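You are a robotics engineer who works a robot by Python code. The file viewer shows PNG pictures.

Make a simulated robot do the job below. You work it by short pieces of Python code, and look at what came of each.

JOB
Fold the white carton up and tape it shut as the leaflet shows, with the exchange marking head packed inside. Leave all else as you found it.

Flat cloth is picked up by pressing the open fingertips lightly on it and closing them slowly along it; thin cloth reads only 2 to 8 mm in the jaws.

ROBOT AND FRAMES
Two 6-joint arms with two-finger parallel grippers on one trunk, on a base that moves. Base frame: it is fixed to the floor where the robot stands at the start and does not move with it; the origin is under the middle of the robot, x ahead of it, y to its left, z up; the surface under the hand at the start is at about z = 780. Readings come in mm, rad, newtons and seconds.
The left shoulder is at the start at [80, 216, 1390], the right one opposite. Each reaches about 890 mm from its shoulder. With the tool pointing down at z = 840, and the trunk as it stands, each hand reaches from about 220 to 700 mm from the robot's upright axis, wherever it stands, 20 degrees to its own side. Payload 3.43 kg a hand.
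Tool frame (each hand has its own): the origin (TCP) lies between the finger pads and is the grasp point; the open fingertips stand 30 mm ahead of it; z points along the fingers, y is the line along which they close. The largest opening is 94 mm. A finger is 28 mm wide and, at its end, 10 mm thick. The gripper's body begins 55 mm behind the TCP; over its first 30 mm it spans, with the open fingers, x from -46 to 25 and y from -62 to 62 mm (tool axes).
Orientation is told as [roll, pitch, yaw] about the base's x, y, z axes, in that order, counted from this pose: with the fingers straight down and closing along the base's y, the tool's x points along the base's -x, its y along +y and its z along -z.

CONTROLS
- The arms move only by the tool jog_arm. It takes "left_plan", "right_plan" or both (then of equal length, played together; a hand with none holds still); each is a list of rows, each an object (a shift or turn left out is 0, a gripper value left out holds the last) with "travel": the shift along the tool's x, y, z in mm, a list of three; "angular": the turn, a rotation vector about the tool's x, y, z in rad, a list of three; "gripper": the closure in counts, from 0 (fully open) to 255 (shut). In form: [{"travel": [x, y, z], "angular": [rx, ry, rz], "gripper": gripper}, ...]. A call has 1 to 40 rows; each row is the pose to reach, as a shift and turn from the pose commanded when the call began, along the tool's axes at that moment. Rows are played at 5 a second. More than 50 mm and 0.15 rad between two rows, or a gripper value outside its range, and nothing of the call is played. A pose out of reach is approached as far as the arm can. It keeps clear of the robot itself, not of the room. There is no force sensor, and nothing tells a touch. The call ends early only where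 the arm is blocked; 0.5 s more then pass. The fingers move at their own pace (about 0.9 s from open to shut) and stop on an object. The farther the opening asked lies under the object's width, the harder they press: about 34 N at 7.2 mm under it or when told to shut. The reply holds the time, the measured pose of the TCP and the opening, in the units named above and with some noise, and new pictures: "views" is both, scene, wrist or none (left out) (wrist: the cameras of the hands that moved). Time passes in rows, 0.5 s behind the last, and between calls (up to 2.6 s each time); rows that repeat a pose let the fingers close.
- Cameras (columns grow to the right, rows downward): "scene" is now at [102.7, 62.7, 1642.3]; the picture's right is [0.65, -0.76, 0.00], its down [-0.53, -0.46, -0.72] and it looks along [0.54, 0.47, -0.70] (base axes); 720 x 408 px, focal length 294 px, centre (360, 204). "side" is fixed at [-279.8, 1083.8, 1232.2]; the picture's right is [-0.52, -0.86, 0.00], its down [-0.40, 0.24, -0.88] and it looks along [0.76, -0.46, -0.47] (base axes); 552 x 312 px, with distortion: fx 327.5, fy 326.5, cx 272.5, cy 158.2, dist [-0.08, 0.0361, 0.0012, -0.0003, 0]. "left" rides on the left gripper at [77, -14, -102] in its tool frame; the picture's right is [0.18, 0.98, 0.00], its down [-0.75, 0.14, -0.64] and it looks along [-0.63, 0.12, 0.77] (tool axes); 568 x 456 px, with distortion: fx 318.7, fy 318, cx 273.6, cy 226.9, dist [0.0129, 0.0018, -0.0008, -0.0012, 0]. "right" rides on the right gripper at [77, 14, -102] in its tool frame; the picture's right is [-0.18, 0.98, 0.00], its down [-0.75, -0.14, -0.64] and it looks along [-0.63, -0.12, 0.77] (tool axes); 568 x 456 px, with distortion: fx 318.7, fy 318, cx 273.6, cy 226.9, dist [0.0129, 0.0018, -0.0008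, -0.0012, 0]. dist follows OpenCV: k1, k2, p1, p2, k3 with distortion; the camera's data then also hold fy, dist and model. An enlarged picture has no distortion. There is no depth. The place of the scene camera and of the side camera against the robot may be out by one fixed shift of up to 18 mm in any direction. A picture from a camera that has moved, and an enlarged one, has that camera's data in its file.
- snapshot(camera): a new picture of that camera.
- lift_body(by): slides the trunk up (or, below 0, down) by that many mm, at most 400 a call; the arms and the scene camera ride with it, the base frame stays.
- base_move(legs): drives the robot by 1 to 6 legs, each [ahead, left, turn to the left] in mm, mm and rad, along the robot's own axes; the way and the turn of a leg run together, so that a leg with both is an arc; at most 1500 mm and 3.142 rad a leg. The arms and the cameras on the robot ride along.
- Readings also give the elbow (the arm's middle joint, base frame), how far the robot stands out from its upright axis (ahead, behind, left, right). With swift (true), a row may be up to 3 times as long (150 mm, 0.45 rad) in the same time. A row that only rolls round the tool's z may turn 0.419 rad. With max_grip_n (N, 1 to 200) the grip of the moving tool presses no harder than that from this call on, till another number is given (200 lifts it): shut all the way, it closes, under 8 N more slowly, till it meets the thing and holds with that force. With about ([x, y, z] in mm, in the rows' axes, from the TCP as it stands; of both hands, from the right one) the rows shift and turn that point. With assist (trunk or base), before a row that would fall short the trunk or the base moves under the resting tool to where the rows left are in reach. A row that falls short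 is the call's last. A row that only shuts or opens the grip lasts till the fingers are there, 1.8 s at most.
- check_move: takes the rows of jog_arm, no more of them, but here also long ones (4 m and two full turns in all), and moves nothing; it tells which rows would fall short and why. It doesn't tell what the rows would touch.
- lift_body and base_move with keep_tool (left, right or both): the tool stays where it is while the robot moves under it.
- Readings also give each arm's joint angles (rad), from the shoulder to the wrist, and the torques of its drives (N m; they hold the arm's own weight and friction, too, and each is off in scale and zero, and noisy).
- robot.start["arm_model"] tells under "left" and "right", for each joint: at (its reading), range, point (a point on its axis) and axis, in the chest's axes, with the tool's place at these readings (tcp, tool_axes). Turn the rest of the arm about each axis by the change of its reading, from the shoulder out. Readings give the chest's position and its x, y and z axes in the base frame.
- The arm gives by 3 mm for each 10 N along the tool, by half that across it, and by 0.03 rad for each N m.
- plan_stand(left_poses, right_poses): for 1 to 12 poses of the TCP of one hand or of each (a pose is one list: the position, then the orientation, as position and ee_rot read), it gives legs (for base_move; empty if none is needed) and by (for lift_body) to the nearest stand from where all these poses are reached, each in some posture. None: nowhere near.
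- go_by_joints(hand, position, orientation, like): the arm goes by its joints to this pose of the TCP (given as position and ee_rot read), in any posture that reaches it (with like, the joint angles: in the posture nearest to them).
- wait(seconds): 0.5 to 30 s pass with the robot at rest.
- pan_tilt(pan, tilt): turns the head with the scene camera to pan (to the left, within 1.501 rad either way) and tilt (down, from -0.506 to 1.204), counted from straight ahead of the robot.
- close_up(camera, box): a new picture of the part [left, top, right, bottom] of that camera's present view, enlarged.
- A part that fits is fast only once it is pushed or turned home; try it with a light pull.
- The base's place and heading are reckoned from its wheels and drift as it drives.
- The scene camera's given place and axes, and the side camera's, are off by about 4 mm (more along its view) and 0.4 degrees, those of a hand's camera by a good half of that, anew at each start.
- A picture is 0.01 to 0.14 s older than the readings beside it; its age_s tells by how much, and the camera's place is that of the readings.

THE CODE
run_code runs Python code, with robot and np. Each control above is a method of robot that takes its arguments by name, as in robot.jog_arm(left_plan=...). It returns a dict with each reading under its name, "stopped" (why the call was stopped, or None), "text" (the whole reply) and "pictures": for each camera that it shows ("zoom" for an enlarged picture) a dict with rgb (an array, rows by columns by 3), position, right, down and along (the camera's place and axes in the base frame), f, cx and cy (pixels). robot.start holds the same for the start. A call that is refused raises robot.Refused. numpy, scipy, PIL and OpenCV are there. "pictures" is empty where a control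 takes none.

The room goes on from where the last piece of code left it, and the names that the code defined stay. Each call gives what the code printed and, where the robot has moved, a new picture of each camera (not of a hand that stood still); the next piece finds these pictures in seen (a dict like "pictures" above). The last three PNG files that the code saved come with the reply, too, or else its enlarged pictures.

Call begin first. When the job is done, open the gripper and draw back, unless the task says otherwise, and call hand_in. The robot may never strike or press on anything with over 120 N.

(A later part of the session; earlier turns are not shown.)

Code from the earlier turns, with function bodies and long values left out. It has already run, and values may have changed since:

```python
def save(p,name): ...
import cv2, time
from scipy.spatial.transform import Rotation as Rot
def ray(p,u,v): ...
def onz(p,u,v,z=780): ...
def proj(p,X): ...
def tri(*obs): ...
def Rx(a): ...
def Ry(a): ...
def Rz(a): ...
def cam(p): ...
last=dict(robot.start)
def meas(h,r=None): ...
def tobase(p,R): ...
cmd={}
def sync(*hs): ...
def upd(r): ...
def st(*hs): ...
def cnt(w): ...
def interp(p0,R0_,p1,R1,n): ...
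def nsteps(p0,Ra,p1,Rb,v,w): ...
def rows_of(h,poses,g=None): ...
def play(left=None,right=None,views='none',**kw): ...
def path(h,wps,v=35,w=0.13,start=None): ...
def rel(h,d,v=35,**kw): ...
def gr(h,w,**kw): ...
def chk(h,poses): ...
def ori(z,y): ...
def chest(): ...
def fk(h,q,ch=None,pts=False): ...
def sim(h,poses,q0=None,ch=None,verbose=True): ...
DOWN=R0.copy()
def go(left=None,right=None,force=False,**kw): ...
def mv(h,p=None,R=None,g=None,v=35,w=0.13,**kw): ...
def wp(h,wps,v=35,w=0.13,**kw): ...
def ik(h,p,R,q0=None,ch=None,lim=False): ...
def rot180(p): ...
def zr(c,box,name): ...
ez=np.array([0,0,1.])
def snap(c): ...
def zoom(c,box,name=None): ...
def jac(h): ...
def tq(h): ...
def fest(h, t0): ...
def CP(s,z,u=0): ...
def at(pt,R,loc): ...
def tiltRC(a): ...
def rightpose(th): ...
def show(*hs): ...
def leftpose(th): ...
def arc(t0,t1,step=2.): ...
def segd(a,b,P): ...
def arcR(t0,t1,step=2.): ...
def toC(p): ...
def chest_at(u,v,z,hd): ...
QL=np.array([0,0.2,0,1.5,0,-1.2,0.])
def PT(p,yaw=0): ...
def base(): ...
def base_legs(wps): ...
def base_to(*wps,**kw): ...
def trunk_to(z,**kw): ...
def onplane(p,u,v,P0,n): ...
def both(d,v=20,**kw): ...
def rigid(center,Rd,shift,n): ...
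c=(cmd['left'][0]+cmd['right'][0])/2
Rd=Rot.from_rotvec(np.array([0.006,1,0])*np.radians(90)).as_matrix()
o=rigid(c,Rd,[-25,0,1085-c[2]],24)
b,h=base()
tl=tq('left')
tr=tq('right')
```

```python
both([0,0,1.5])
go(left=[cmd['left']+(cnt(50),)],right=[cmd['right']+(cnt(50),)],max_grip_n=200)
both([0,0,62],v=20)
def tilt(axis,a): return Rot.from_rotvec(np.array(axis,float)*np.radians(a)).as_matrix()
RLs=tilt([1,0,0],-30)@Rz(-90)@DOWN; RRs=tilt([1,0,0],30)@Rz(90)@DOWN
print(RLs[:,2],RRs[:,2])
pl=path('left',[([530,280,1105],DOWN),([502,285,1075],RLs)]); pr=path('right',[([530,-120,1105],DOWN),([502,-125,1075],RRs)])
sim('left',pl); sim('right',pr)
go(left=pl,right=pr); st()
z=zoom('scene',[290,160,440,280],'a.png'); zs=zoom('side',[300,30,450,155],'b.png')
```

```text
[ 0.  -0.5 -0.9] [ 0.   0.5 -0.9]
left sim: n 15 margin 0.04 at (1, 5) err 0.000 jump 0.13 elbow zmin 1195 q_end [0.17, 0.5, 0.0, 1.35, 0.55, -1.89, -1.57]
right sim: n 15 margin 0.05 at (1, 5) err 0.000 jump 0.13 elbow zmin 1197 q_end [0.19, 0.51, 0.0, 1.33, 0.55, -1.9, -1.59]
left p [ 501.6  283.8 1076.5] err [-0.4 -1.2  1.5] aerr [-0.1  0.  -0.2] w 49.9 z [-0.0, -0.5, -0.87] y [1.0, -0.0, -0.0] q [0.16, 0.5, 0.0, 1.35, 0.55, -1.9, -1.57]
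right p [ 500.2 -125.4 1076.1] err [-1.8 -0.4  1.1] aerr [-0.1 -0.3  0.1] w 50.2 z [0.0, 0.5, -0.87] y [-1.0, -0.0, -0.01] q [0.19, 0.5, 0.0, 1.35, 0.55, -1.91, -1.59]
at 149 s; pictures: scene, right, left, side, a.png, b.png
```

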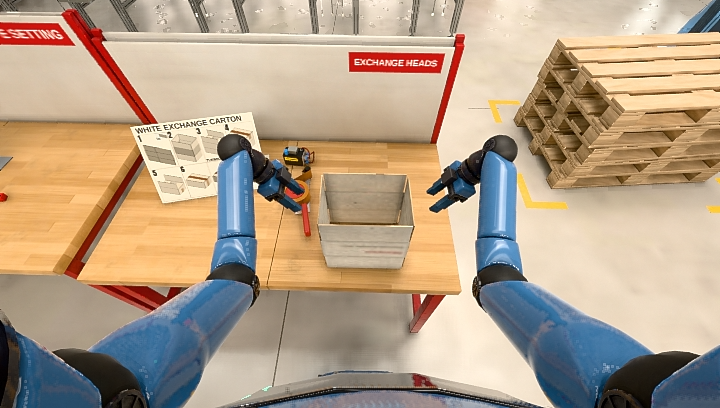

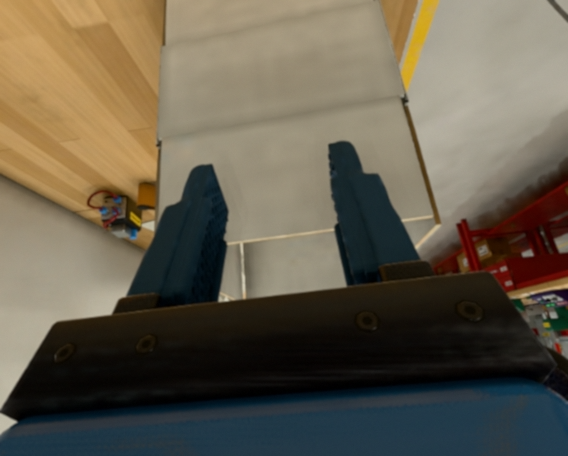

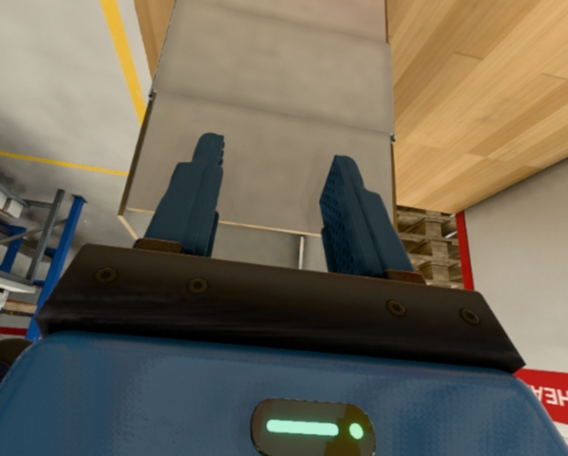

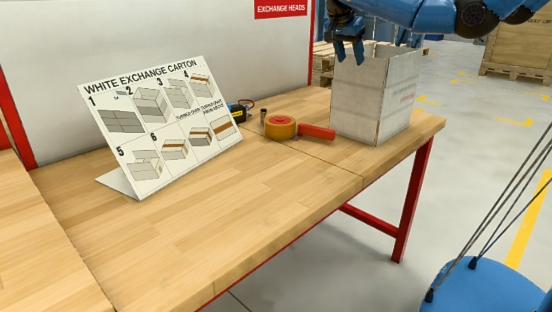

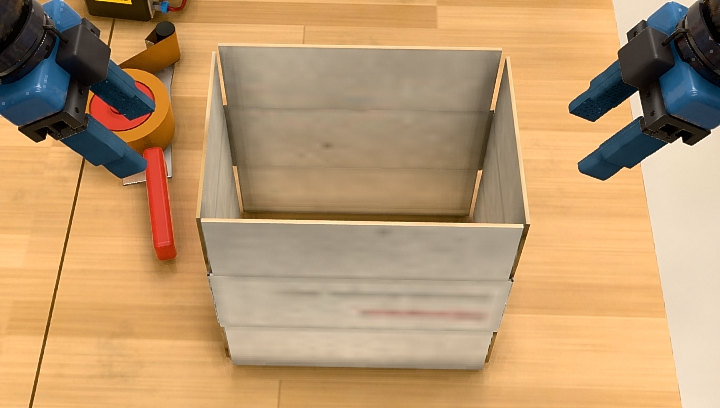

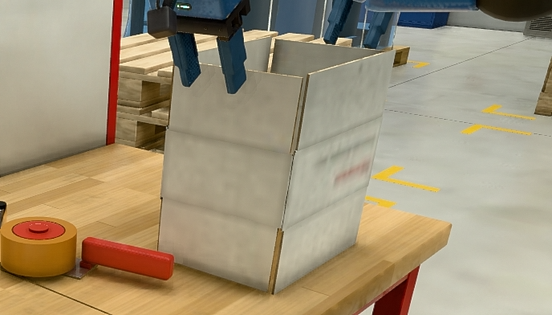

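```python
def draw(p,segs,col=(255,0,0),img=None,sc=1):
    im=(p['rgb'].copy() if img is None else img)
    if img is None and sc!=1: im=cv2.resize(im,None,fx=sc,fy=sc,interpolation=cv2.INTER_CUBIC)
    o,Rm=cam(p)
    for a,b in segs:
        X=np.linspace(a,b,8)
        if ((X-o)@Rm[:,2]).min()<10: continue
        uv=(proj(p,X)+0.5)*sc-0.5
        if np.abs(uv).max()>1e4: continue
        cv2.polylines(im,[np.round(uv*16).astype(np.int32)],False,col,1,cv2.LINE_AA,4)
    return im
def tipsegs(h):
    p,R=meas(h); w=last[h+'_width']/2; S=[]
    for sg in(1,-1):
        c=[p+R@np.array([x,sg*y,30]) for x,y in((14,w),(14,w+10),(-14,w+10),(-14,w))]
        S+=[(c[i],c[(i+1)%4]) for i in range(4)]
    return S
wl,wr=seen['left'],seen['right']
# hinge ends of the short flaps, seen from both hands
for nm,p,uvs in (('L',wl,((154,92),(393,135))),('R',wr,((159,142),(405,97)))):
    for uv in uvs: print(nm,onz(p,*uv,975))
for nm,p,uvs in (('L',wl,((118,215),)),('R',wr,((438,219),))):
    for uv in uvs: print(nm,'tip',onz(p,*uv,1061))
for uv,zz in (((208,276),977),((513,280),977),((236,366),781),((484,370),781),((202,219),1069),((523,226),1069),((219,45),1069),((502,50),1069),((197,219),1061),((214,53),1061),((528,224),1061),((508,58),1061)): print(uv,onz(z,*uv,zz))
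save(draw(z,tipsegs('left')+tipsegs('right'),sc=2),'a.png')
save(draw(zs,tipsegs('left')+tipsegs('right'),sc=2),'b.png')
```

```text
L [422.3 220.6 975. ]
L [592.  222.2 975. ]
R [592.7 -53.2 975. ]
R [412.6 -54.5 975. ]
L tip [ 417.4  209.2 1061. ]
R tip [ 408.5  -41.  1061. ]
(208, 276) [410.9 214.4 977. ]
(513, 280) [406.6 -47.3 977. ]
(236, 366) [413.5 207.6 781. ]
(484, 370) [408.7 -45.1 781. ]
(202, 219) [ 411.5  209.1 1069. ]
(523, 226) [ 404.7  -42.2 1069. ]
(219, 45) [ 593.3  208.6 1069. ]
(502, 50) [ 587.  -43. 1069.]
(197, 219) [ 416.5  214.4 1061. ]
(214, 53) [ 590.9  213.7 1061. ]
(528, 224) [ 411.4  -48.  1061. ]
(508, 58) [ 584.5  -49.2 1061. ]
at 149 s; pictures: a.png, b.png
```

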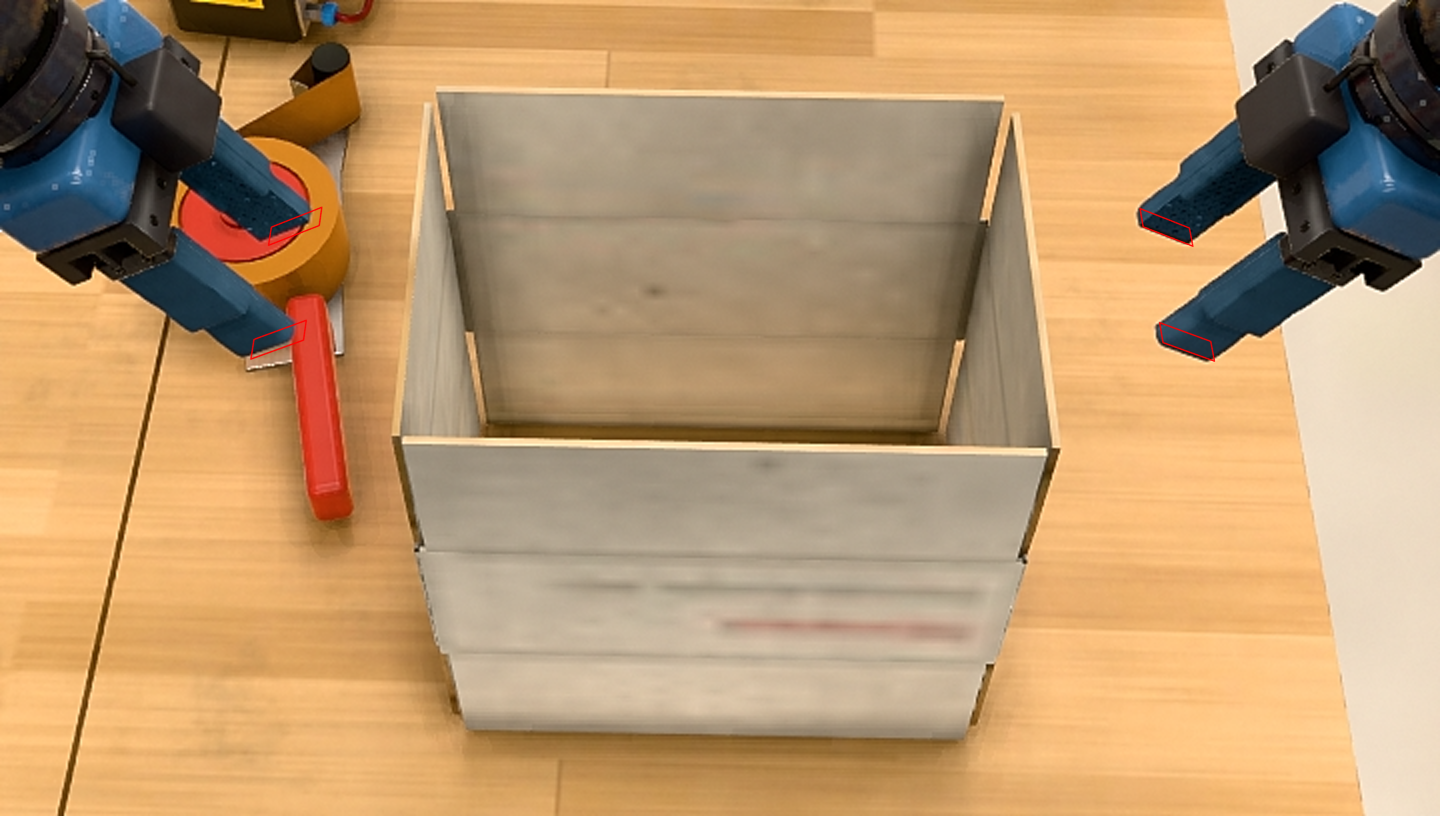

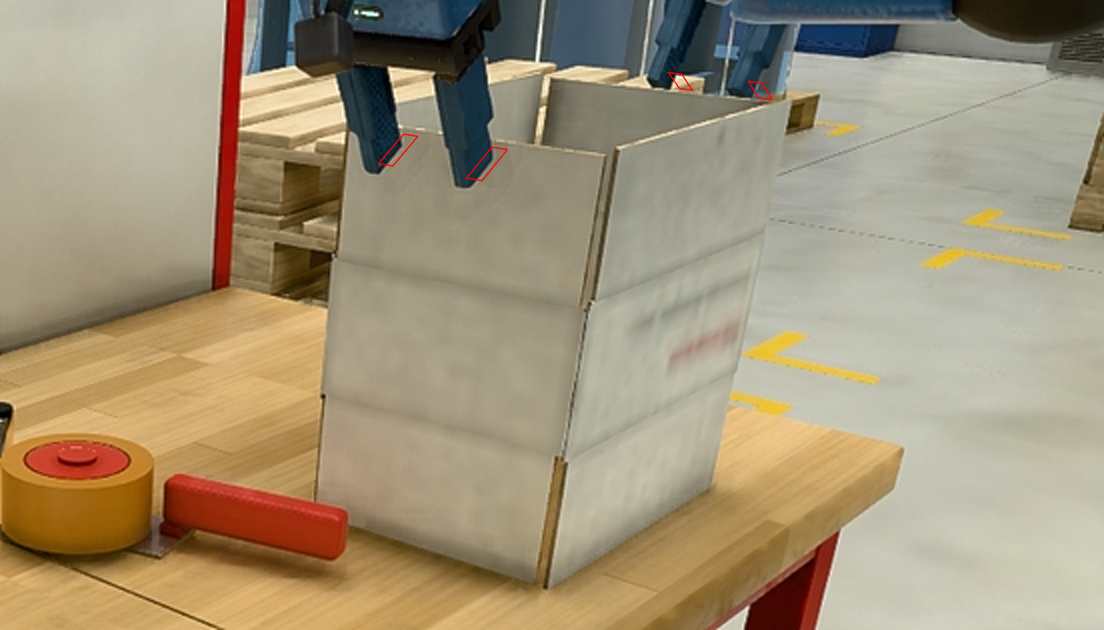

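```python
def foldpose(hinge,out,al,R,r=58,gap=0):
    a=np.radians(al); n=out*np.cos(a)+ez*np.sin(a); d=-out*np.sin(a)+ez*np.cos(a)
    tip=hinge+r*d+(1.7+gap+12.5*abs(n@R[:,0]))*n
    return tip-30*R[:,2],R
BY=-0.7; BC=np.array([502,83.3,0]); oL=Rz(BY)@np.array([0,1.,0])
HL=BC+oL*130.3+ez*971; HR=BC-oL*130.3+ez*971
RLf=Rz(BY)@RLs; RRf=Rz(BY)@RRs
def fold(a0,a1,step=4.,gap=0,r=58):
    al=np.linspace(a0,a1,int(np.ceil(abs(a1-a0)/step))+1)[1:]
    go(left=[foldpose(HL,oL,a,RLf,r,gap) for a in al],right=[foldpose(HR,-oL,a,RRf,r,gap) for a in al])
    print(a1,'eL',meas('left')[0]-cmd['left'][0],'eR',meas('right')[0]-cmd['right'][0],'FL',fest('left',tl),'FR',fest('right',tr))
go(left=path('left',[foldpose(HL,oL,0,RLf,gap=8)],v=15),right=path('right',[foldpose(HR,-oL,0,RRf,gap=8)],v=15))
tl=tq('left'); tr=tq('right')
fold(-6,10); fold(10,30); fold(30,60)
```

```text
10 eL [-1.5  2.   1.8] eR [-1.8 -1.1  0.7] FL [ 0.6 -3.1 -1.3] FR [ 0.5  2.2 -0.8]
30 eL [-0.2  1.5  1.7] eR [-1.7 -0.8  1.6] FL [ 0.5 -5.   0.1] FR [ 2.2  6.2 -0.3]
60 eL [-0.7  0.6  2.2] eR [-1.2 -1.1  2.7] FL [ 1.9 -3.9 -2.8] FR [ 1.5  1.7 -4. ]
at 155 s; pictures: scene, right, left, side
```

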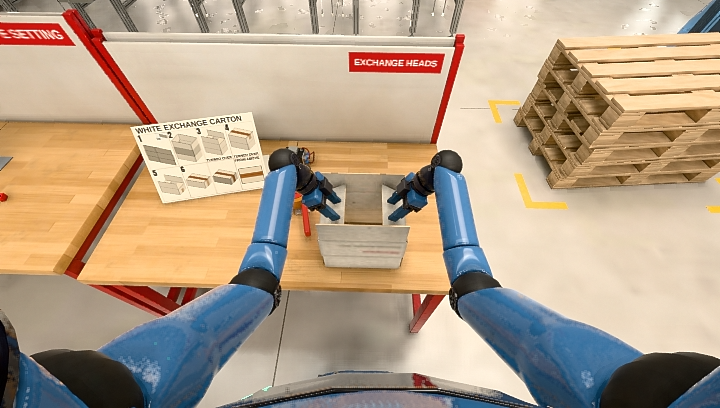

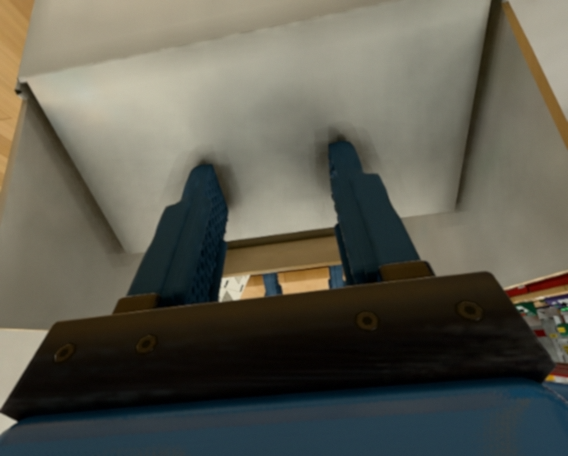

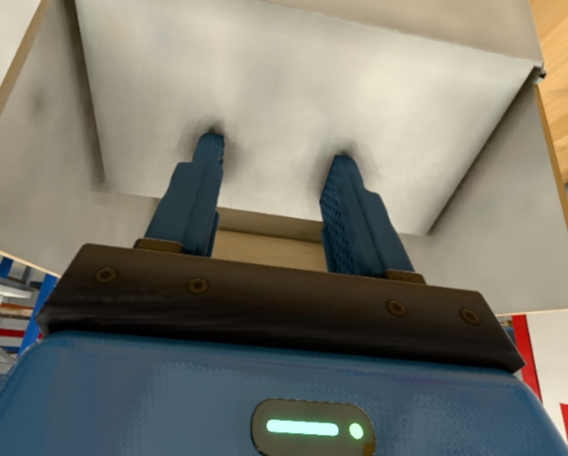

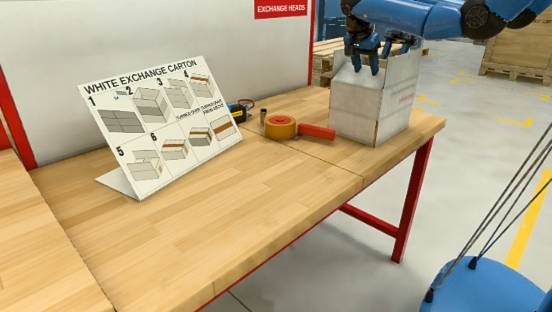

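```python
fold(60,80,r=62); fold(80,96,r=66); fold(96,110,r=68)
upd(robot.wait(seconds=1.5))
zs=zoom('side',[300,30,450,155],'b.png')
fold(110,90,r=66); both([0,0,45],v=10)
z=zoom('scene',[290,160,440,280],'a.png')
```

```text
80 eL [-1.9  0.8  3.8] eR [-3.7  0.7  3.3] FL [ 2.5 -4.3 -4.2] FR [ 0.1  2.  -4.3]
96 eL [-1.2  0.6  3. ] eR [-1.6 -2.2  2.8] FL [ 2.8 -2.  -4.8] FR [ 1.1  1.9 -4.8]
110 eL [-1.6 -1.4  4. ] eR [-2.6  0.4  3.7] FL [ 3.7 -1.7 -5.6] FR [ 0.9 -0.3 -5.1]
90 eL [-2.4  1.2  0.7] eR [-1.8 -1.5  0.8] FL [ 1.6 -0.4 -1.5] FR [ 0.9  0.1 -1.1]
at 163 s; pictures: scene, right, left, side, b.png, a.png
```

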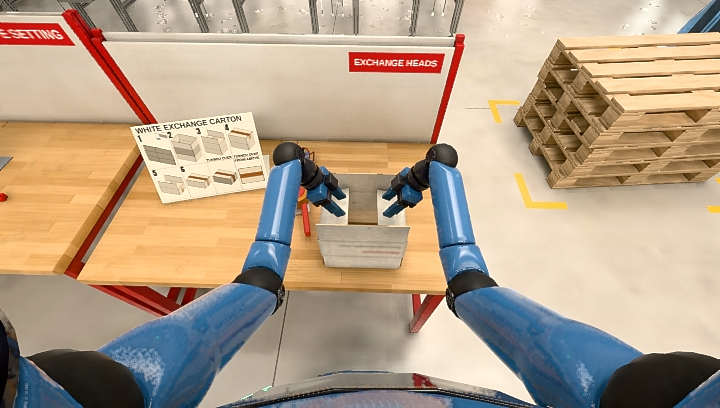

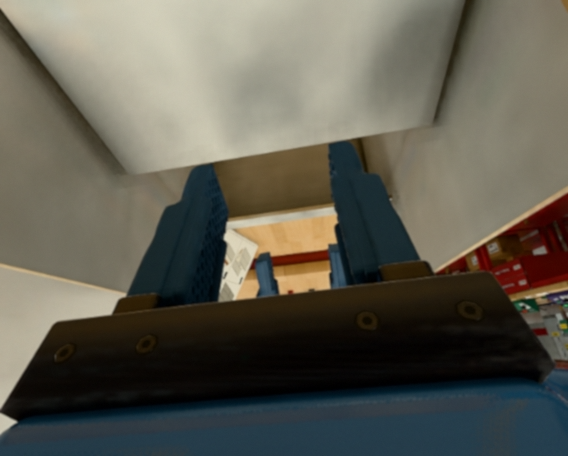

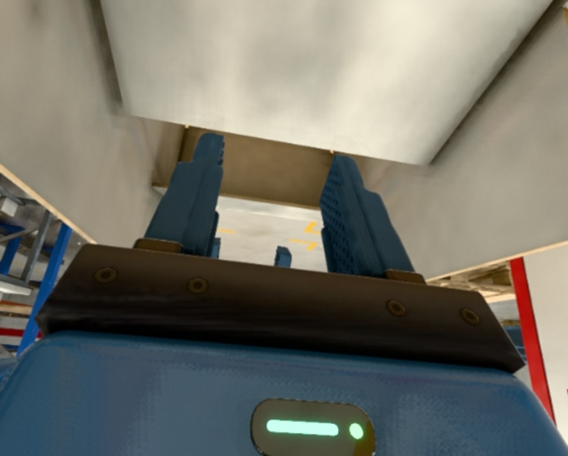

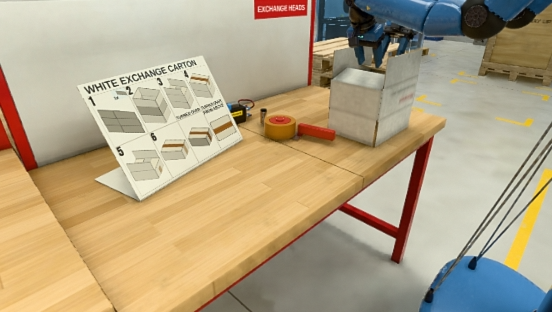

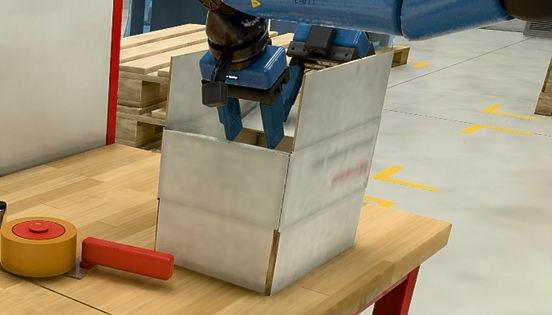

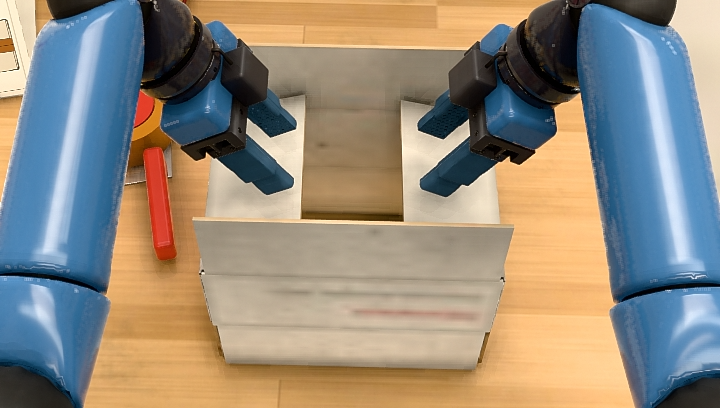

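```python
wl,wr=seen['left'],seen['right']
print(tri((wl,428,164),(z,305,95)),tri((wr,127,173),(z,401,100)))
for uv,zz in (((201,274),977),((505,280),977),((226,363),781),((477,369),781),((193,218),1069),((514,227),1069)): print(uv,onz(z,*uv,zz))
```

```text
(array([593.8, 134.1, 995.2]), [1.3, 1.3]) (array([591.3,  42.8, 995.1]), [1.6, 1.6])
(201, 274) [412.9 220.6 977. ]
(505, 280) [406.6 -40.5 977. ]
(226, 363) [416.8 218.  781. ]
(477, 369) [409.8 -38.1 781. ]
(193, 218) [ 412.5  216.2 1069. ]
(514, 227) [ 403.8  -35.1 1069. ]
at 163 s; pictures: none, as the robot has not moved
```

```python
BY=-1.3; BC=np.array([503,88.8,0]); oL=Rz(BY)@np.array([0,1.,0])
HL=BC+oL*130.3+ez*971; HR=BC-oL*130.3+ez*971
RLf=Rz(BY)@RLs; RRf=Rz(BY)@RRs
go(left=path('left',[foldpose(HL,oL,72,RLf,68)],v=12),right=path('right',[foldpose(HR,-oL,72,RRf,68)],v=12))
fold(72,100,r=70); fold(100,119,r=72)
upd(robot.wait(seconds=1.5))
fold(119,92,r=70); both([0,0,45],v=10)
wl,wr=snap('left'),snap('right'); save(np.hstack([wl['rgb'],wr['rgb']]),'b.png')
go(left=path('left',[([502,290,1075],RLs)]),right=path('right',[([502,-115,1075],RRs)]))
z=zoom('scene',[290,160,440,280],'a.png'); zs=zoom('side',[300,30,450,155],'c.png')
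```

```text
100 eL [-2.1 -0.9  3.2] eR [-0.9 -0.2  0.5] FL [ 2.  -1.3 -4.2] FR [ 0.4 -0.  -2.8]
119 eL [-1.2  0.4  2. ] eR [-1.2 -1.1  2.1] FL [ 1.8  0.6 -5. ] FR [ 0.7 -1.5 -3.2]
92 eL [-1.1 -0.9  1.5] eR [-0.  -0.1 -0.2] FL [ 1.5 -1.2 -1.8] FR [ 1.9  0.5 -1.4]
at 173 s; pictures: scene, right, left, side, b.png, a.png, c.png
```

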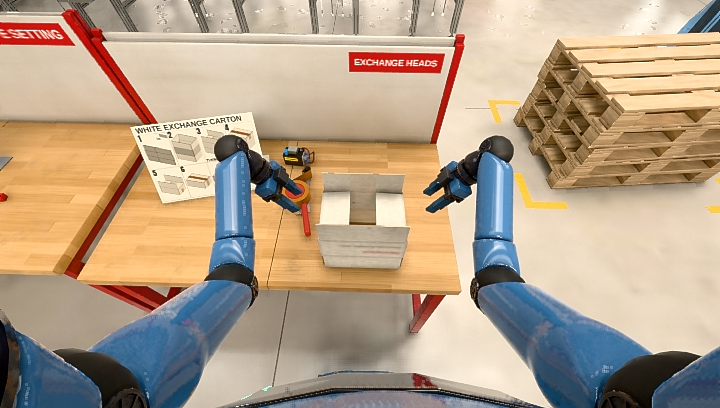

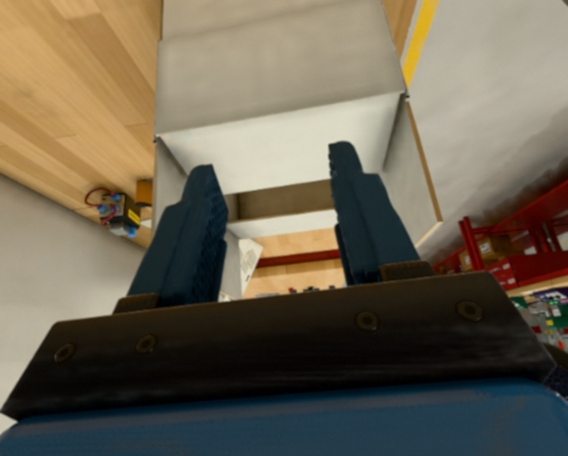

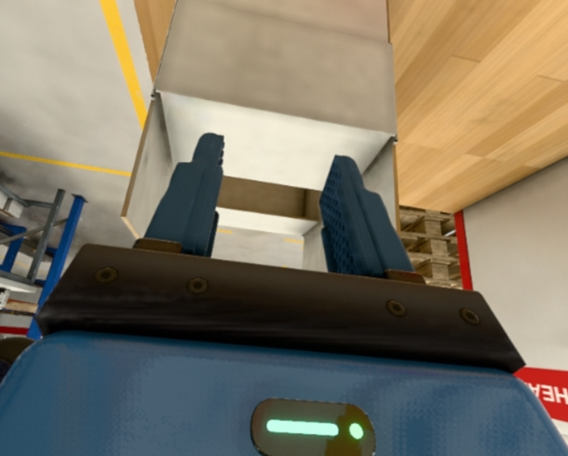

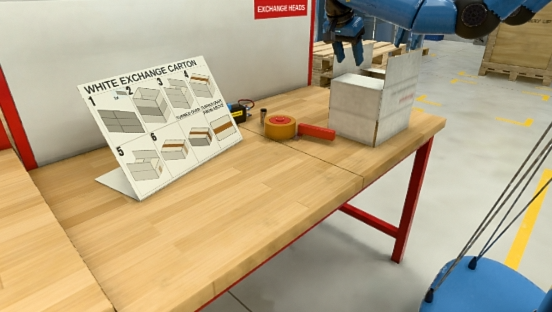

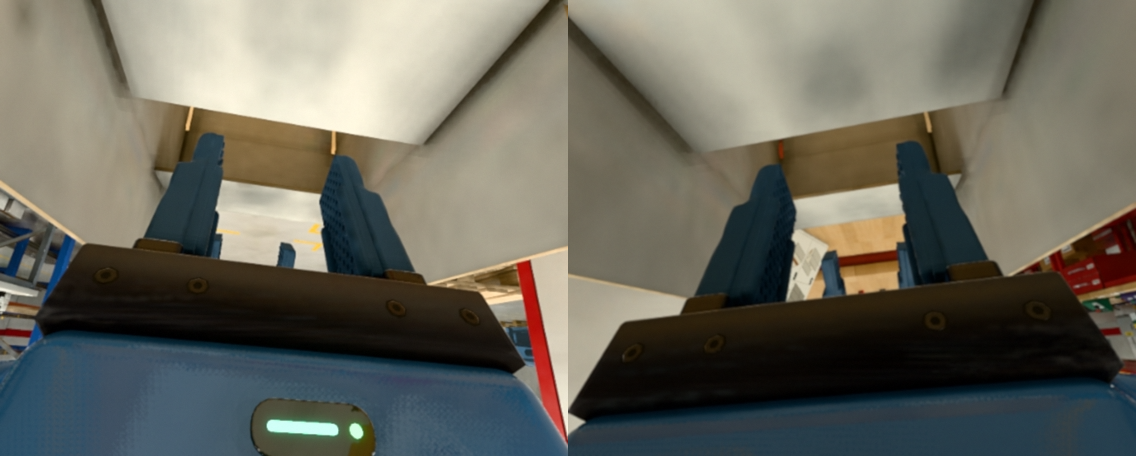

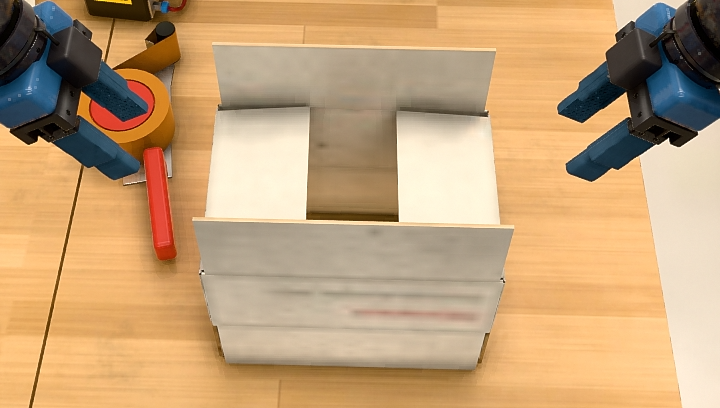

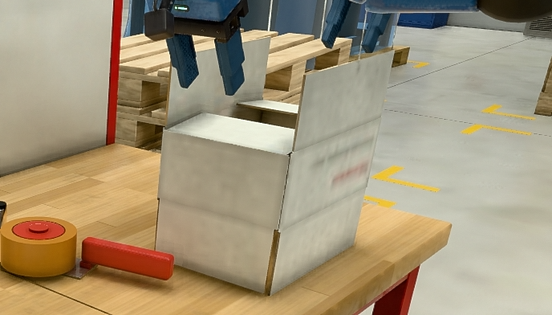

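```python
ROL=np.array([-188.7,-38.5,7.])
def gunR(e1,psi):
    e2=np.cross(ez,e1); a=np.radians(psi+np.degrees(np.arctan2(-ROL[1],-ROL[0]))); x=np.cos(a)*e1+np.sin(a)*ez
    return np.array([x,np.cross(e2,x),e2]).T
def gunpose(c,e1,x,zz,psi,y=0):
    R=gunR(e1,psi); p=np.array([c[0],c[1],0.])+e1*x+np.cross(ez,e1)*y+ez*zz
    return p-R@ROL,R
def holdpose(c,e1,x,y,zz,t,az,roll=0):
    e2=np.cross(ez,e1); a=np.radians(az); hb=-e1*np.cos(a)+e2*np.sin(a); tt=np.radians(t)
    zt=-hb*np.sin(tt)-ez*np.cos(tt); xt=hb*np.cos(tt)-ez*np.sin(tt)
    R=np.array([xt,np.cross(zt,xt),zt]).T@Rz(roll)
    edge=np.array([c[0],c[1],0.])+e1*x+e2*y+ez*zz
    return edge-R@np.array([12.5*(t>3),0,30]),R
def segseg(a,b,c,d):
    return segd(c,d,np.linspace(a,b,12)).min()
def caps(h,q,ch,gun=False):
    p,R,P,_=fk(h,q,ch,True)
    C=[(P[1],P[2],65),(P[2],P[4],52),(P[4],p-R[:,2]*100,45),(p-R[:,2]*75-R[:,1]*35,p-R[:,2]*75+R[:,1]*35,45),(p-R[:,2]*55,p+R[:,2]*20,20),(p+R@[77,0,-102],p+R@[77,0,-112],28)]
    if gun: C+=[(p+R@[115,0,7],p+R@[-20,0,7],20),(p+R@[-79,27,0],p+R@[-79,27,14],60),(p+R@[-130,-10,7],p+R@ROL,30)]
    return C
def armdist(ql,qr,ch,gun=True):
    return min(segseg(a,b,c,d)-r1-r2 for a,b,r1 in caps('left',ql,ch) for c,d,r2 in caps('right',qr,ch,gun))
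QG=np.array([0,0.4,0,1.3,1.4,-1.6,-0.8])
def seeds(h,pose,ch):
    best=None
    for q5 in (0,1.4,-1.4):
        for q7 in (0,1.5,-1.5):
            q,e,m=ik(h,pose[0],pose[1],np.array([0,0.3,0,1.4,q5,-1.4,q7]),ch)
            if e<3e-3 and q[5]<0 and (best is None or m.min()>best[1]): best=(q,m.min())
    return best
ZTOP=980
ch=chest_at(0,0,1300,0); e1=np.array([1.,0,0]); print(seeds('right',gunpose([480,0],e1,144,920,60),ch))
res=[]
for gam in (0,-15,-30):
  e1=Rz(gam)@[1,0,0]
  for zt in (1280,1360,1440):
    ch=chest_at(0,0,zt,0)
    for bx in (460,520,580):
      for by in (-60,40,140):
        c=[bx,by]
        ps=[gunpose(c,e1,*a) for a in ((160,920,62),(144,985,68),(130,993,75),(70,993,95),(10,993,110))]
        m,qs=sim('right',ps,QG,ch,False)
        if m<0.1: continue
        bestl=(-9,)
        for t in (35,50):
          for az in (0,25,50):
            q,e,ml=ik('left',*holdpose(c,e1,-70,0,ZTOP,t,az),QL,ch)
            if e>3e-3: continue
            d=min(armdist(q,qq,ch) for qq in (qs[0],qs[-1])); w=fk('left',q,ch,True)[2][4]
            sc_=min(ml.min(),d/150,(np.hypot(w[0],w[1])-270)/300)
            if sc_>bestl[0]: bestl=(sc_,t,az,round(ml.min(),2),round(d),w.round().tolist())
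        res.append((round(min(m,bestl[0]),2),gam,zt,bx,by,round(m,2),bestl[1:]))
for r_ in sorted(res,reverse=True)[:15]: print(r_)
```

```text
(array([-0. ,  1. ,  0. ,  0.5,  1.6, -1.6,  1.9]), np.float64(0.442251753431002))
(np.float64(0.19), -15, 1440, 460, 140, np.float64(0.5), (50, 50, np.float64(0.28), 29, [320.0, 314.0, 1141.0]))
(np.float64(0.19), -15, 1440, 460, 40, np.float64(0.4), (50, 50, np.float64(0.39), 29, [320.0, 214.0, 1141.0]))
(np.float64(0.19), -15, 1440, 460, -60, np.float64(0.38), (50, 50, np.float64(0.44), 29, [320.0, 114.0, 1141.0]))
(np.float64(0.19), -15, 1360, 520, 40, np.float64(0.29), (50, 50, np.float64(0.35), 29, [380.0, 214.0, 1141.0]))
(np.float64(0.19), -15, 1360, 460, 40, np.float64(0.22), (50, 50, np.float64(0.19), 29, [320.0, 214.0, 1141.0]))
(np.float64(0.19), -15, 1360, 460, -60, np.float64(0.21), (50, 50, np.float64(0.24), 29, [320.0, 114.0, 1141.0]))
(np.float64(0.19), -15, 1280, 520, -60, np.float64(0.27), (50, 50, np.float64(0.26), 29, [380.0, 114.0, 1141.0]))
(np.float64(0.19), -30, 1440, 520, 140, np.float64(0.59), (50, 25, np.float64(0.43), 29, [361.0, 316.0, 1141.0]))
(np.float64(0.19), -30, 1440, 520, 40, np.float64(0.46), (50, 50, np.float64(0.3), 29, [430.0, 244.0, 1141.0]))
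(np.float64(0.19), -30, 1440, 520, -60, np.float64(0.42), (50, 50, np.float64(0.51), 29, [430.0, 144.0, 1141.0]))
(np.float64(0.19), -30, 1440, 460, 140, np.float64(0.46), (50, 25, np.float64(0.38), 29, [301.0, 316.0, 1141.0]))
(np.float64(0.19), -30, 1440, 460, 40, np.float64(0.32), (50, 50, np.float64(0.29), 29, [370.0, 244.0, 1141.0]))
(np.float64(0.19), -30, 1440, 460, -60, np.float64(0.27), (50, 50, np.float64(0.53), 29, [370.0, 144.0, 1141.0]))
(np.float64(0.19), -30, 1360, 580, 140, np.float64(0.59), (50, 25, np.float64(0.3), 29, [421.0, 316.0, 1141.0]))
(np.float64(0.19), -30, 1360, 580, 40, np.float64(0.47), (50, 25, np.float64(0.46), 29, [421.0, 216.0, 1141.0]))
at 173 s; pictures: none, as the robot has not moved
```

```python
res=[]
for gam in (0,-10,-20):
  e1=Rz(gam)@[1,0,0]
  for zt in (1360,1440):
    ch=chest_at(0,0,zt,0)
    for bx in (500,560,620,680):
      for by in (-140,-60,20):
        c=[bx,by]
        ps=[gunpose(c,e1,*a) for a in ((10,993,110),(-60,993,130),(-135,993,145),(-145,975,148),(-145,920,148),(-160,920,110))]
        m,qs=sim('right',ps,np.array([0,0.5,0,1,1.6,-1.6,1.2]),ch,False)
        if m<0.1: continue
        wr_=min(np.hypot(*fk('right',q,ch,True)[2][4][:2]) for q in qs); el=fk('right',qs[4],ch,True)[2][2]
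        bestl=(-9,)
        for t in (25,45):
          for az in (45,70,90):
            q,e,ml=ik('left',*holdpose(c,e1,60,70,ZTOP,t,az),QL,ch)
            if e>3e-3: continue
            d=min(armdist(q,qq,ch) for qq in qs[1:])
            sc_=min(ml.min(),d/150)
            if sc_>bestl[0]: bestl=(sc_,t,az,round(float(ml.min()),2),round(d))
        res.append((round(float(min(m,bestl[0])),2),gam,zt,bx,by,round(float(m),2),round(wr_),el.round().tolist(),bestl[1:]))
for r_ in sorted(res,reverse=True)[:25]: print(r_)
# what does the empty gripper read when shut?
print(gr('left',0)); upd(robot.wait(seconds=0.5)); print(last['left_width']); gr('left',50)
```

```text
(0.45, 0, 1440, 620, 20, 0.48, 366, [-0.0, -224.0, 1085.0], (45, 90, 0.45, 84))
(0.4, 0, 1440, 680, 20, 0.48, 418, [58.0, -218.0, 1077.0], (45, 70, 0.58, 60))
(0.4, 0, 1440, 560, 20, 0.4, 317, [-55.0, -234.0, 1102.0], (45, 70, 0.48, 60))
(0.4, 0, 1360, 680, 20, 0.45, 418, [54.0, -218.0, 997.0], (45, 70, 0.53, 60))
(0.4, -10, 1440, 620, 20, 0.48, 311, [-10.0, -252.0, 1089.0], (45, 70, 0.54, 60))
(0.4, -10, 1440, 620, -60, 0.45, 353, [-32.0, -216.0, 1093.0], (45, 70, 0.64, 60))
(0.39, -10, 1360, 680, 20, 0.39, 366, [35.0, -230.0, 999.0], (45, 70, 0.48, 60))
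(0.36, -10, 1360, 680, -60, 0.36, 402, [21.0, -216.0, 1001.0], (45, 70, 0.42, 60))
(0.35, -10, 1440, 560, 20, 0.37, 258, [-47.0, -289.0, 1107.0], (45, 70, 0.42, 53))
(0.34, -10, 1440, 560, -60, 0.34, 307, [-86.0, -216.0, 1116.0], (45, 70, 0.53, 60))
(0.33, -20, 1440, 560, -60, 0.33, 251, [-72.0, -295.0, 1119.0], (45, 70, 0.48, 60))
(0.32, -20, 1440, 560, -140, 0.32, 306, [-101.0, -188.0, 1125.0], (25, 90, 0.45, 60))
(0.31, 0, 1440, 500, 20, 0.31, 271, [-103.0, -255.0, 1128.0], (45, 70, 0.42, 60))
(0.3, 0, 1360, 620, 20, 0.3, 366, [-6.0, -225.0, 1006.0], (45, 70, 0.4, 60))
(0.3, -20, 1440, 620, -60, 0.42, 300, [-36.0, -256.0, 1097.0], (25, 70, 0.36, 45))
(0.29, -20, 1440, 620, 20, 0.49, 268, [13.0, -269.0, 1086.0], (45, 70, 0.29, 43))
(0.28, -10, 1440, 500, 20, 0.3, 209, [-53.0, -349.0, 1128.0], (45, 70, 0.34, 42))
(0.27, -10, 1440, 500, -60, 0.27, 268, [-135.0, -217.0, 1146.0], (45, 70, 0.46, 60))
(0.27, -20, 1440, 560, 20, 0.4, 211, [-1.0, -313.0, 1098.0], (45, 90, 0.32, 41))
(0.26, -20, 1440, 500, -60, 0.26, 206, [-64.0, -370.0, 1143.0], (45, 70, 0.39, 50))
(0.26, -20, 1440, 500, -140, 0.26, 271, [-139.0, -148.0, 1157.0], (45, 70, 0.52, 60))
(0.25, 0, 1440, 680, -60, 0.25, 461, [62.0, -212.0, 1076.0], (45, 70, 0.55, 60))
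(0.25, 0, 1360, 680, -60, 0.25, 461, [59.0, -212.0, 996.0], (45, 70, 0.62, 60))
(0.25, -10, 1360, 620, 20, 0.25, 311, [-17.0, -255.0, 1011.0], (45, 70, 0.36, 46))
(0.23, -10, 1440, 620, -140, 0.23, 407, [-11.0, -180.0, 1089.0], (45, 70, 0.65, 60))
0.1
0.1
at 176 s; pictures: scene, side
```

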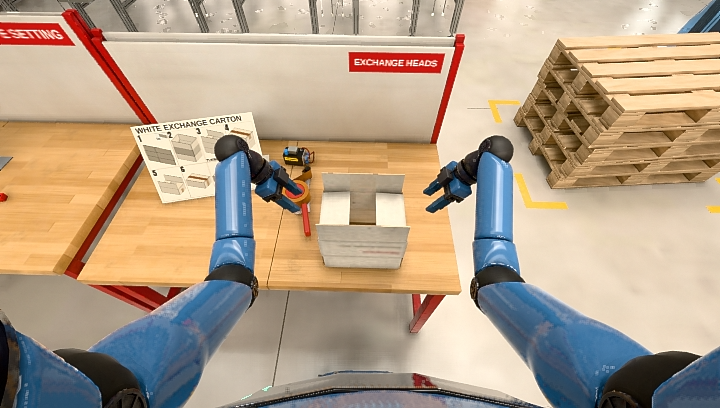

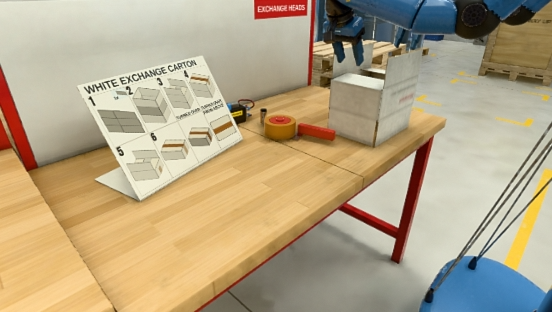

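```python
for uv,zz in (((193,218),1069),((514,227),1069),((213,43),1069),((495,50),1069)): print(uv,onz(z,*uv,zz))
mv('left',[502,360,1075],RLs)
b,h=base(); base_to((b[0]-65,b[1],h))
Rg=Rz(-91.5)@DOWN
ps=path('right',[([440,-115,1100],DOWN),([420,-60,1108],Rz(-50)@DOWN),([410,60,1108],Rg),([410,90,1106],Rg)])
sim('right',ps); print(chk('right',ps))
```

```text
(193, 218) [ 412.4  216.4 1069. ]
(514, 227) [ 403.8  -34.9 1069. ]
(213, 43) [ 595.6  214.3 1069. ]
(495, 50) [ 587.   -36.7 1069. ]
base (array([-158.6,   87.8,    0. ]), np.float64(-0.05729577951308237))
right sim: n 27 margin -0.03 at (19, 5) err 0.000 jump 0.16 elbow zmin 1193 q_end [-0.42, 0.6, 0.0, 1.36, 0.0, -1.96, 2.01]
right hand would fall short: row 18, 19, 20, 21, 22, 23, 26, 27 (row 18: joint 5 at its end (1 is at the shoulder); short by 10.0 mm and 0.122 rad; another posture of the arm reaches the last pose; with assist the robot looks for a place from which the rows are in reach)
at 179 s; pictures: scene, right, left, side
```

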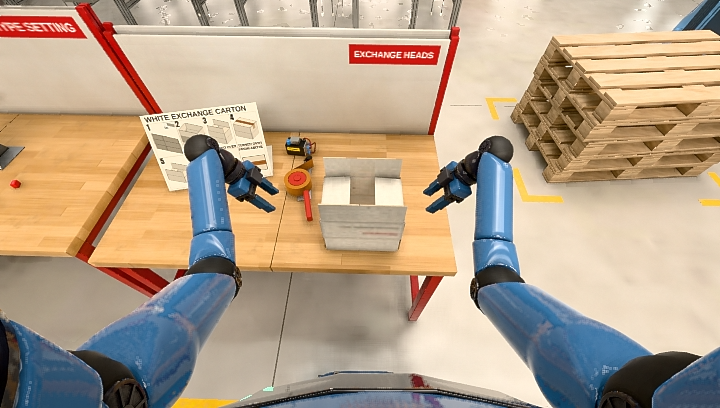

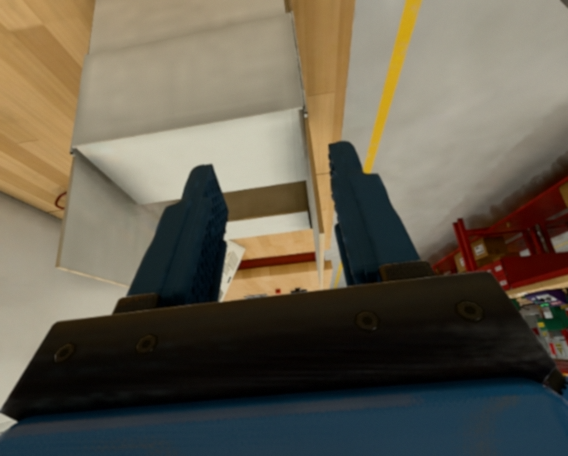

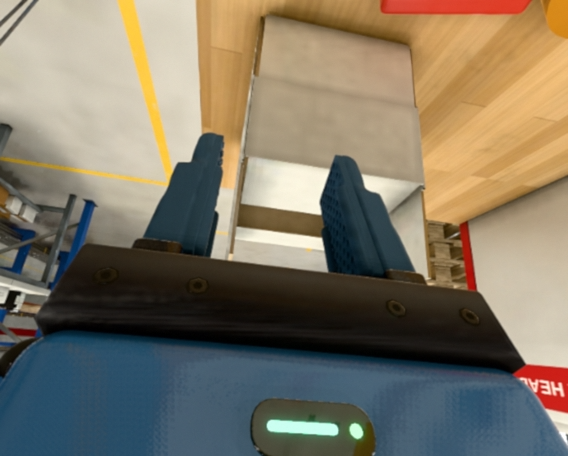

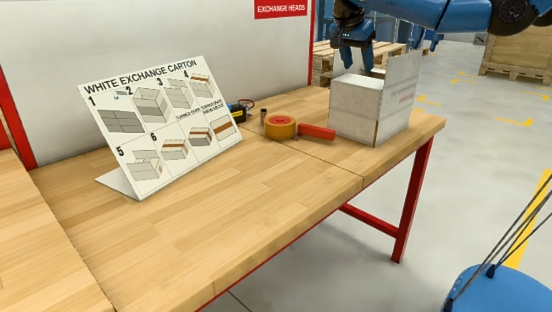

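```python
ps=path('right',[([430,-120,1100],Ry(-12)@DOWN),([420,-80,1110],Ry(-14)@Rz(-60)@DOWN),([412,60,1110],Ry(-10)@Rg),([409,90,1106],Rg)])
go(right=ps); st('right')
z=zoom('scene',[300,140,430,260],'a.png')
for uv,zz in (((193,218),1069),): pass
print(proj(z,[[412.4,216.4,1069],[403.8,-34.9,1069],[595.6,214.3,1069],[587,-36.7,1069]]))
```

```text
right p [ 412.9   91.  1104.2] err [ 3.9  1.  -1.8] aerr [ 0.   0.2 -0.1] w 50.1 z [-0.0, 0.0, -1.0] y [1.0, -0.03, -0.0] q [-0.42, 0.59, 0.0, 1.38, 0.0, -1.97, 2.02]
[[198.7 219.4]
 [504.9 227.1]
 [216.9  59.2]
 [487.4  65.2]]
at 186 s; pictures: scene, right, left, side, a.png
```

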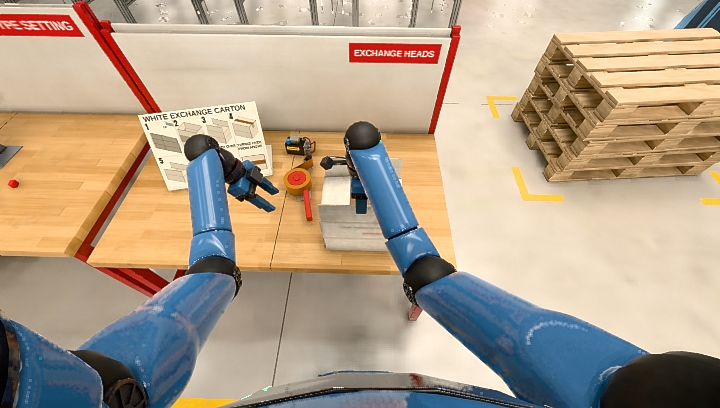

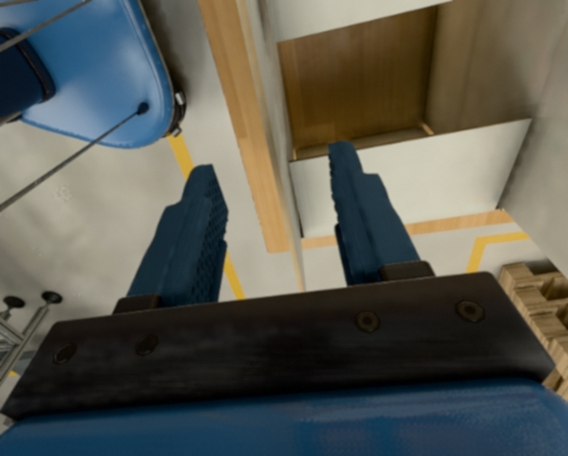

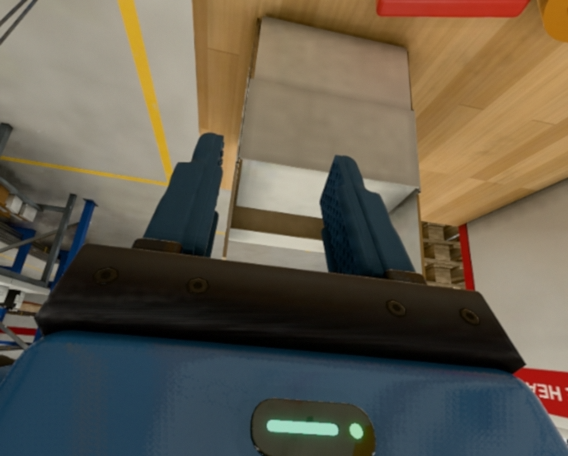

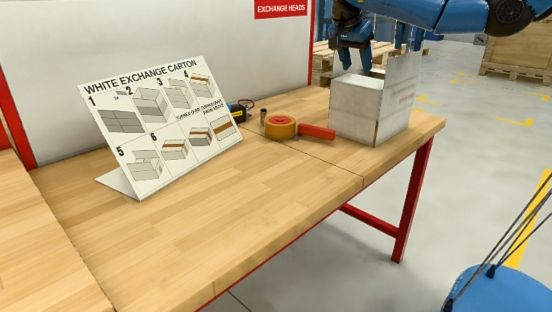

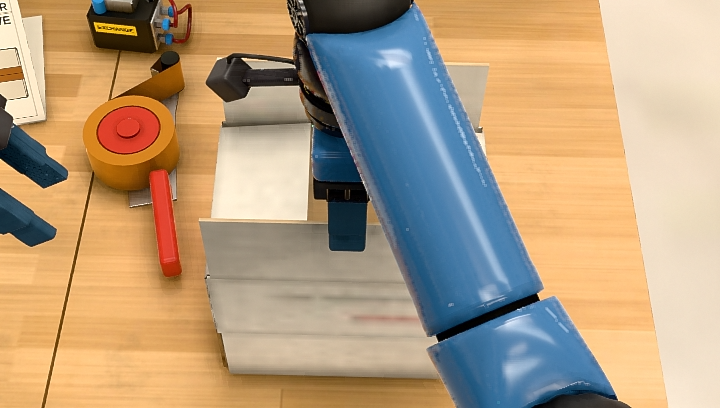

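```python
wr=seen['right']; a_,b_=onz(wr,301,280,1069),onz(wr,243,2,1069); print(a_,b_)
uf=a_[0]+(b_[0]-a_[0])*(90-a_[1])/(b_[1]-a_[1]); print(uf)
mv('right',[uf-2.5,90,1052],Rg,v=15); st('right')
gr('right',16); print(gr('right',0,max_grip_n=20)); tr=tq('right')
rel('right',[0,0,3])
def rigid1(h,center,Rd,shift,n):
    rv=Rot.from_matrix(Rd).as_rotvec(); p,R=cmd[h]; out=[]
    for i in range(1,n+1):
        Q=Rot.from_rotvec(rv*i/n).as_matrix(); out.append((center+Q@(p-center)+np.array(shift,float)*i/n,Q@R))
    return out
ps=rigid1('right',np.array([500,88,0.]),Rz(76.8),[5,-8,0],26); sim('right',ps)
go(right=ps); st('right'); print(fest('right',tr))
```

```text
[ 413.9    5.3 1069. ] [ 417.5  157.5 1069. ]
415.8946344992132
right p [ 417.1   90.2 1050.6] err [ 3.8  0.2 -1.4] aerr [ 0.1  0.2 -0.1] w 50.1 z [-0.0, 0.0, -1.0] y [1.0, -0.03, -0.0] q [-0.42, 0.56, 0.0, 1.25, 0.0, -1.82, 2.01]
7.1
right sim: n 26 margin 0.16 at (6, 5) err 0.000 jump 0.06 elbow zmin 1208 q_end [-0.22, 0.68, 0.0, 1.06, -0.0, -1.74, 0.48]
right p [ 486.6   -4.4 1051.2] err [ 3.3 -0.6 -3.8] aerr [-0.   0.3  0.1] w 7.1 z [-0.01, -0.0, -1.0] y [0.25, 0.97, -0.0] q [-0.22, 0.7, 0.0, 1.03, 0.0, -1.72, 0.47]
[-1.8  0.4  2.8]
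at 196 s; pictures: scene, right, side
```

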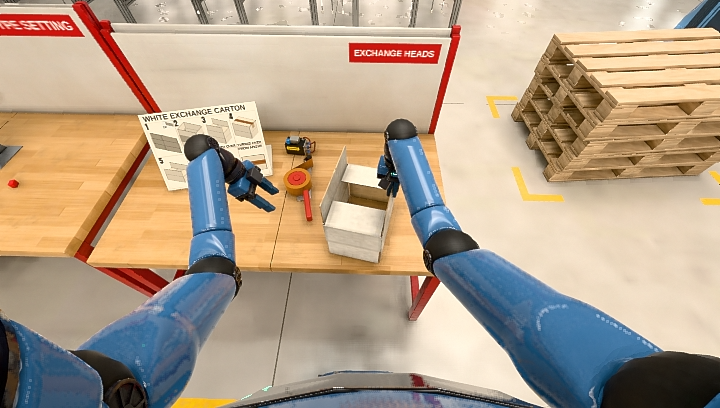

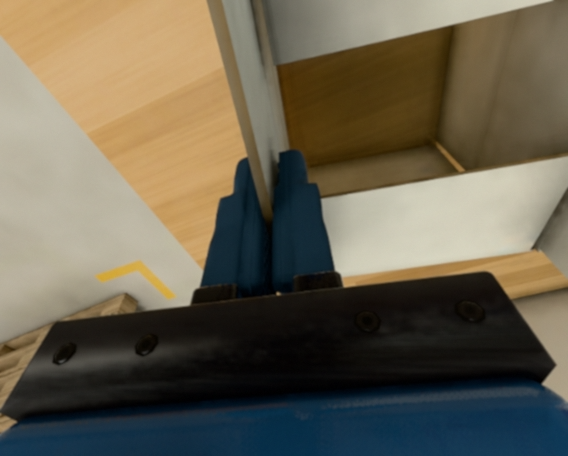

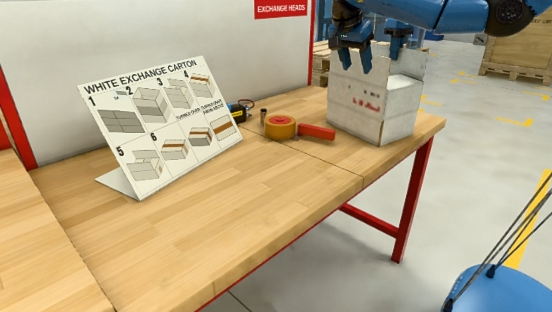

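```python
def trim(*hs,k=0.7):
    for h in hs:
        p,R=meas(h); p0,Ra=cmd[h]
        cmd[h]=(p0+k*(p-p0),Rot.from_rotvec(k*Rot.from_matrix(R@Ra.T).as_rotvec()).as_matrix()@Ra)
rel('right',[0,0,-2]); gr('right',50,max_grip_n=200); rel('right',[0,0,58],v=15); trim('right')
BY=-14.7; e1=Rz(BY)@[1.,0,0]; e2=np.cross(ez,e1); BC=np.array([509,82,0.])
def foldR(out,t):  # tool leaning outward by t, camera on the outer side
    tt=np.radians(t); zt=-out*np.sin(tt)-ez*np.cos(tt); xt=out*np.cos(tt)-ez*np.sin(tt)
    return np.array([xt,np.cross(zt,xt),zt]).T
RLf=foldR(e2,38); RRf=foldR(-e2,38)
pr=path('right',[(BC-e2*170+ez*1110,cmd['right'][1]),(BC-e2*180+ez*1085,RRf)]); pl=path('left',[(BC+e2*180+ez*1085,RLf)])
sim('left',pl); sim('right',pr)
go(left=pl,right=pr); trim('left','right')
b,h=base(); 
base_to((b[0]+70,b[1]+10,h),keep_tool='both'); st()
z=zoom('scene',[290,150,440,280],'a.png'); zs=zoom('side',[300,30,450,155],'b.png')
```

```text
left sim: n 5 margin -0.03 at (4, 3) err 0.111 jump 0.47 elbow zmin 1228 q_end [0.12, 1.21, 0.0, 0.0, 0.59, -1.5, -2.08]
right sim: n 16 margin 0.04 at (2, 5) err 0.000 jump 0.14 elbow zmin 1190 q_end [0.16, 0.49, 0.0, 1.36, 0.67, -1.73, -1.33]
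left sim: n 5 margin -0.03 at (4, 3) err 0.111 jump 0.47 elbow zmin 1228 q_end [0.12, 1.21, 0.0, 0.0, 0.59, -1.5, -2.08]
Traceback (most recent call last):
  File "code51", line 14, in <module>
    go(left=pl,right=pr); trim('left','right')
    ~~^^^^^^^^^^^^^^^^^^
  File "code8", line 9, in go
    sim(h,ps); raise RuntimeError('not reachable '+h)
               ^^^^^^^^^^^^^^^^^^^^^^^^^^^^^^^^^^^^^^
RuntimeError: not reachable left
at 199 s; pictures: scene, right, side
```

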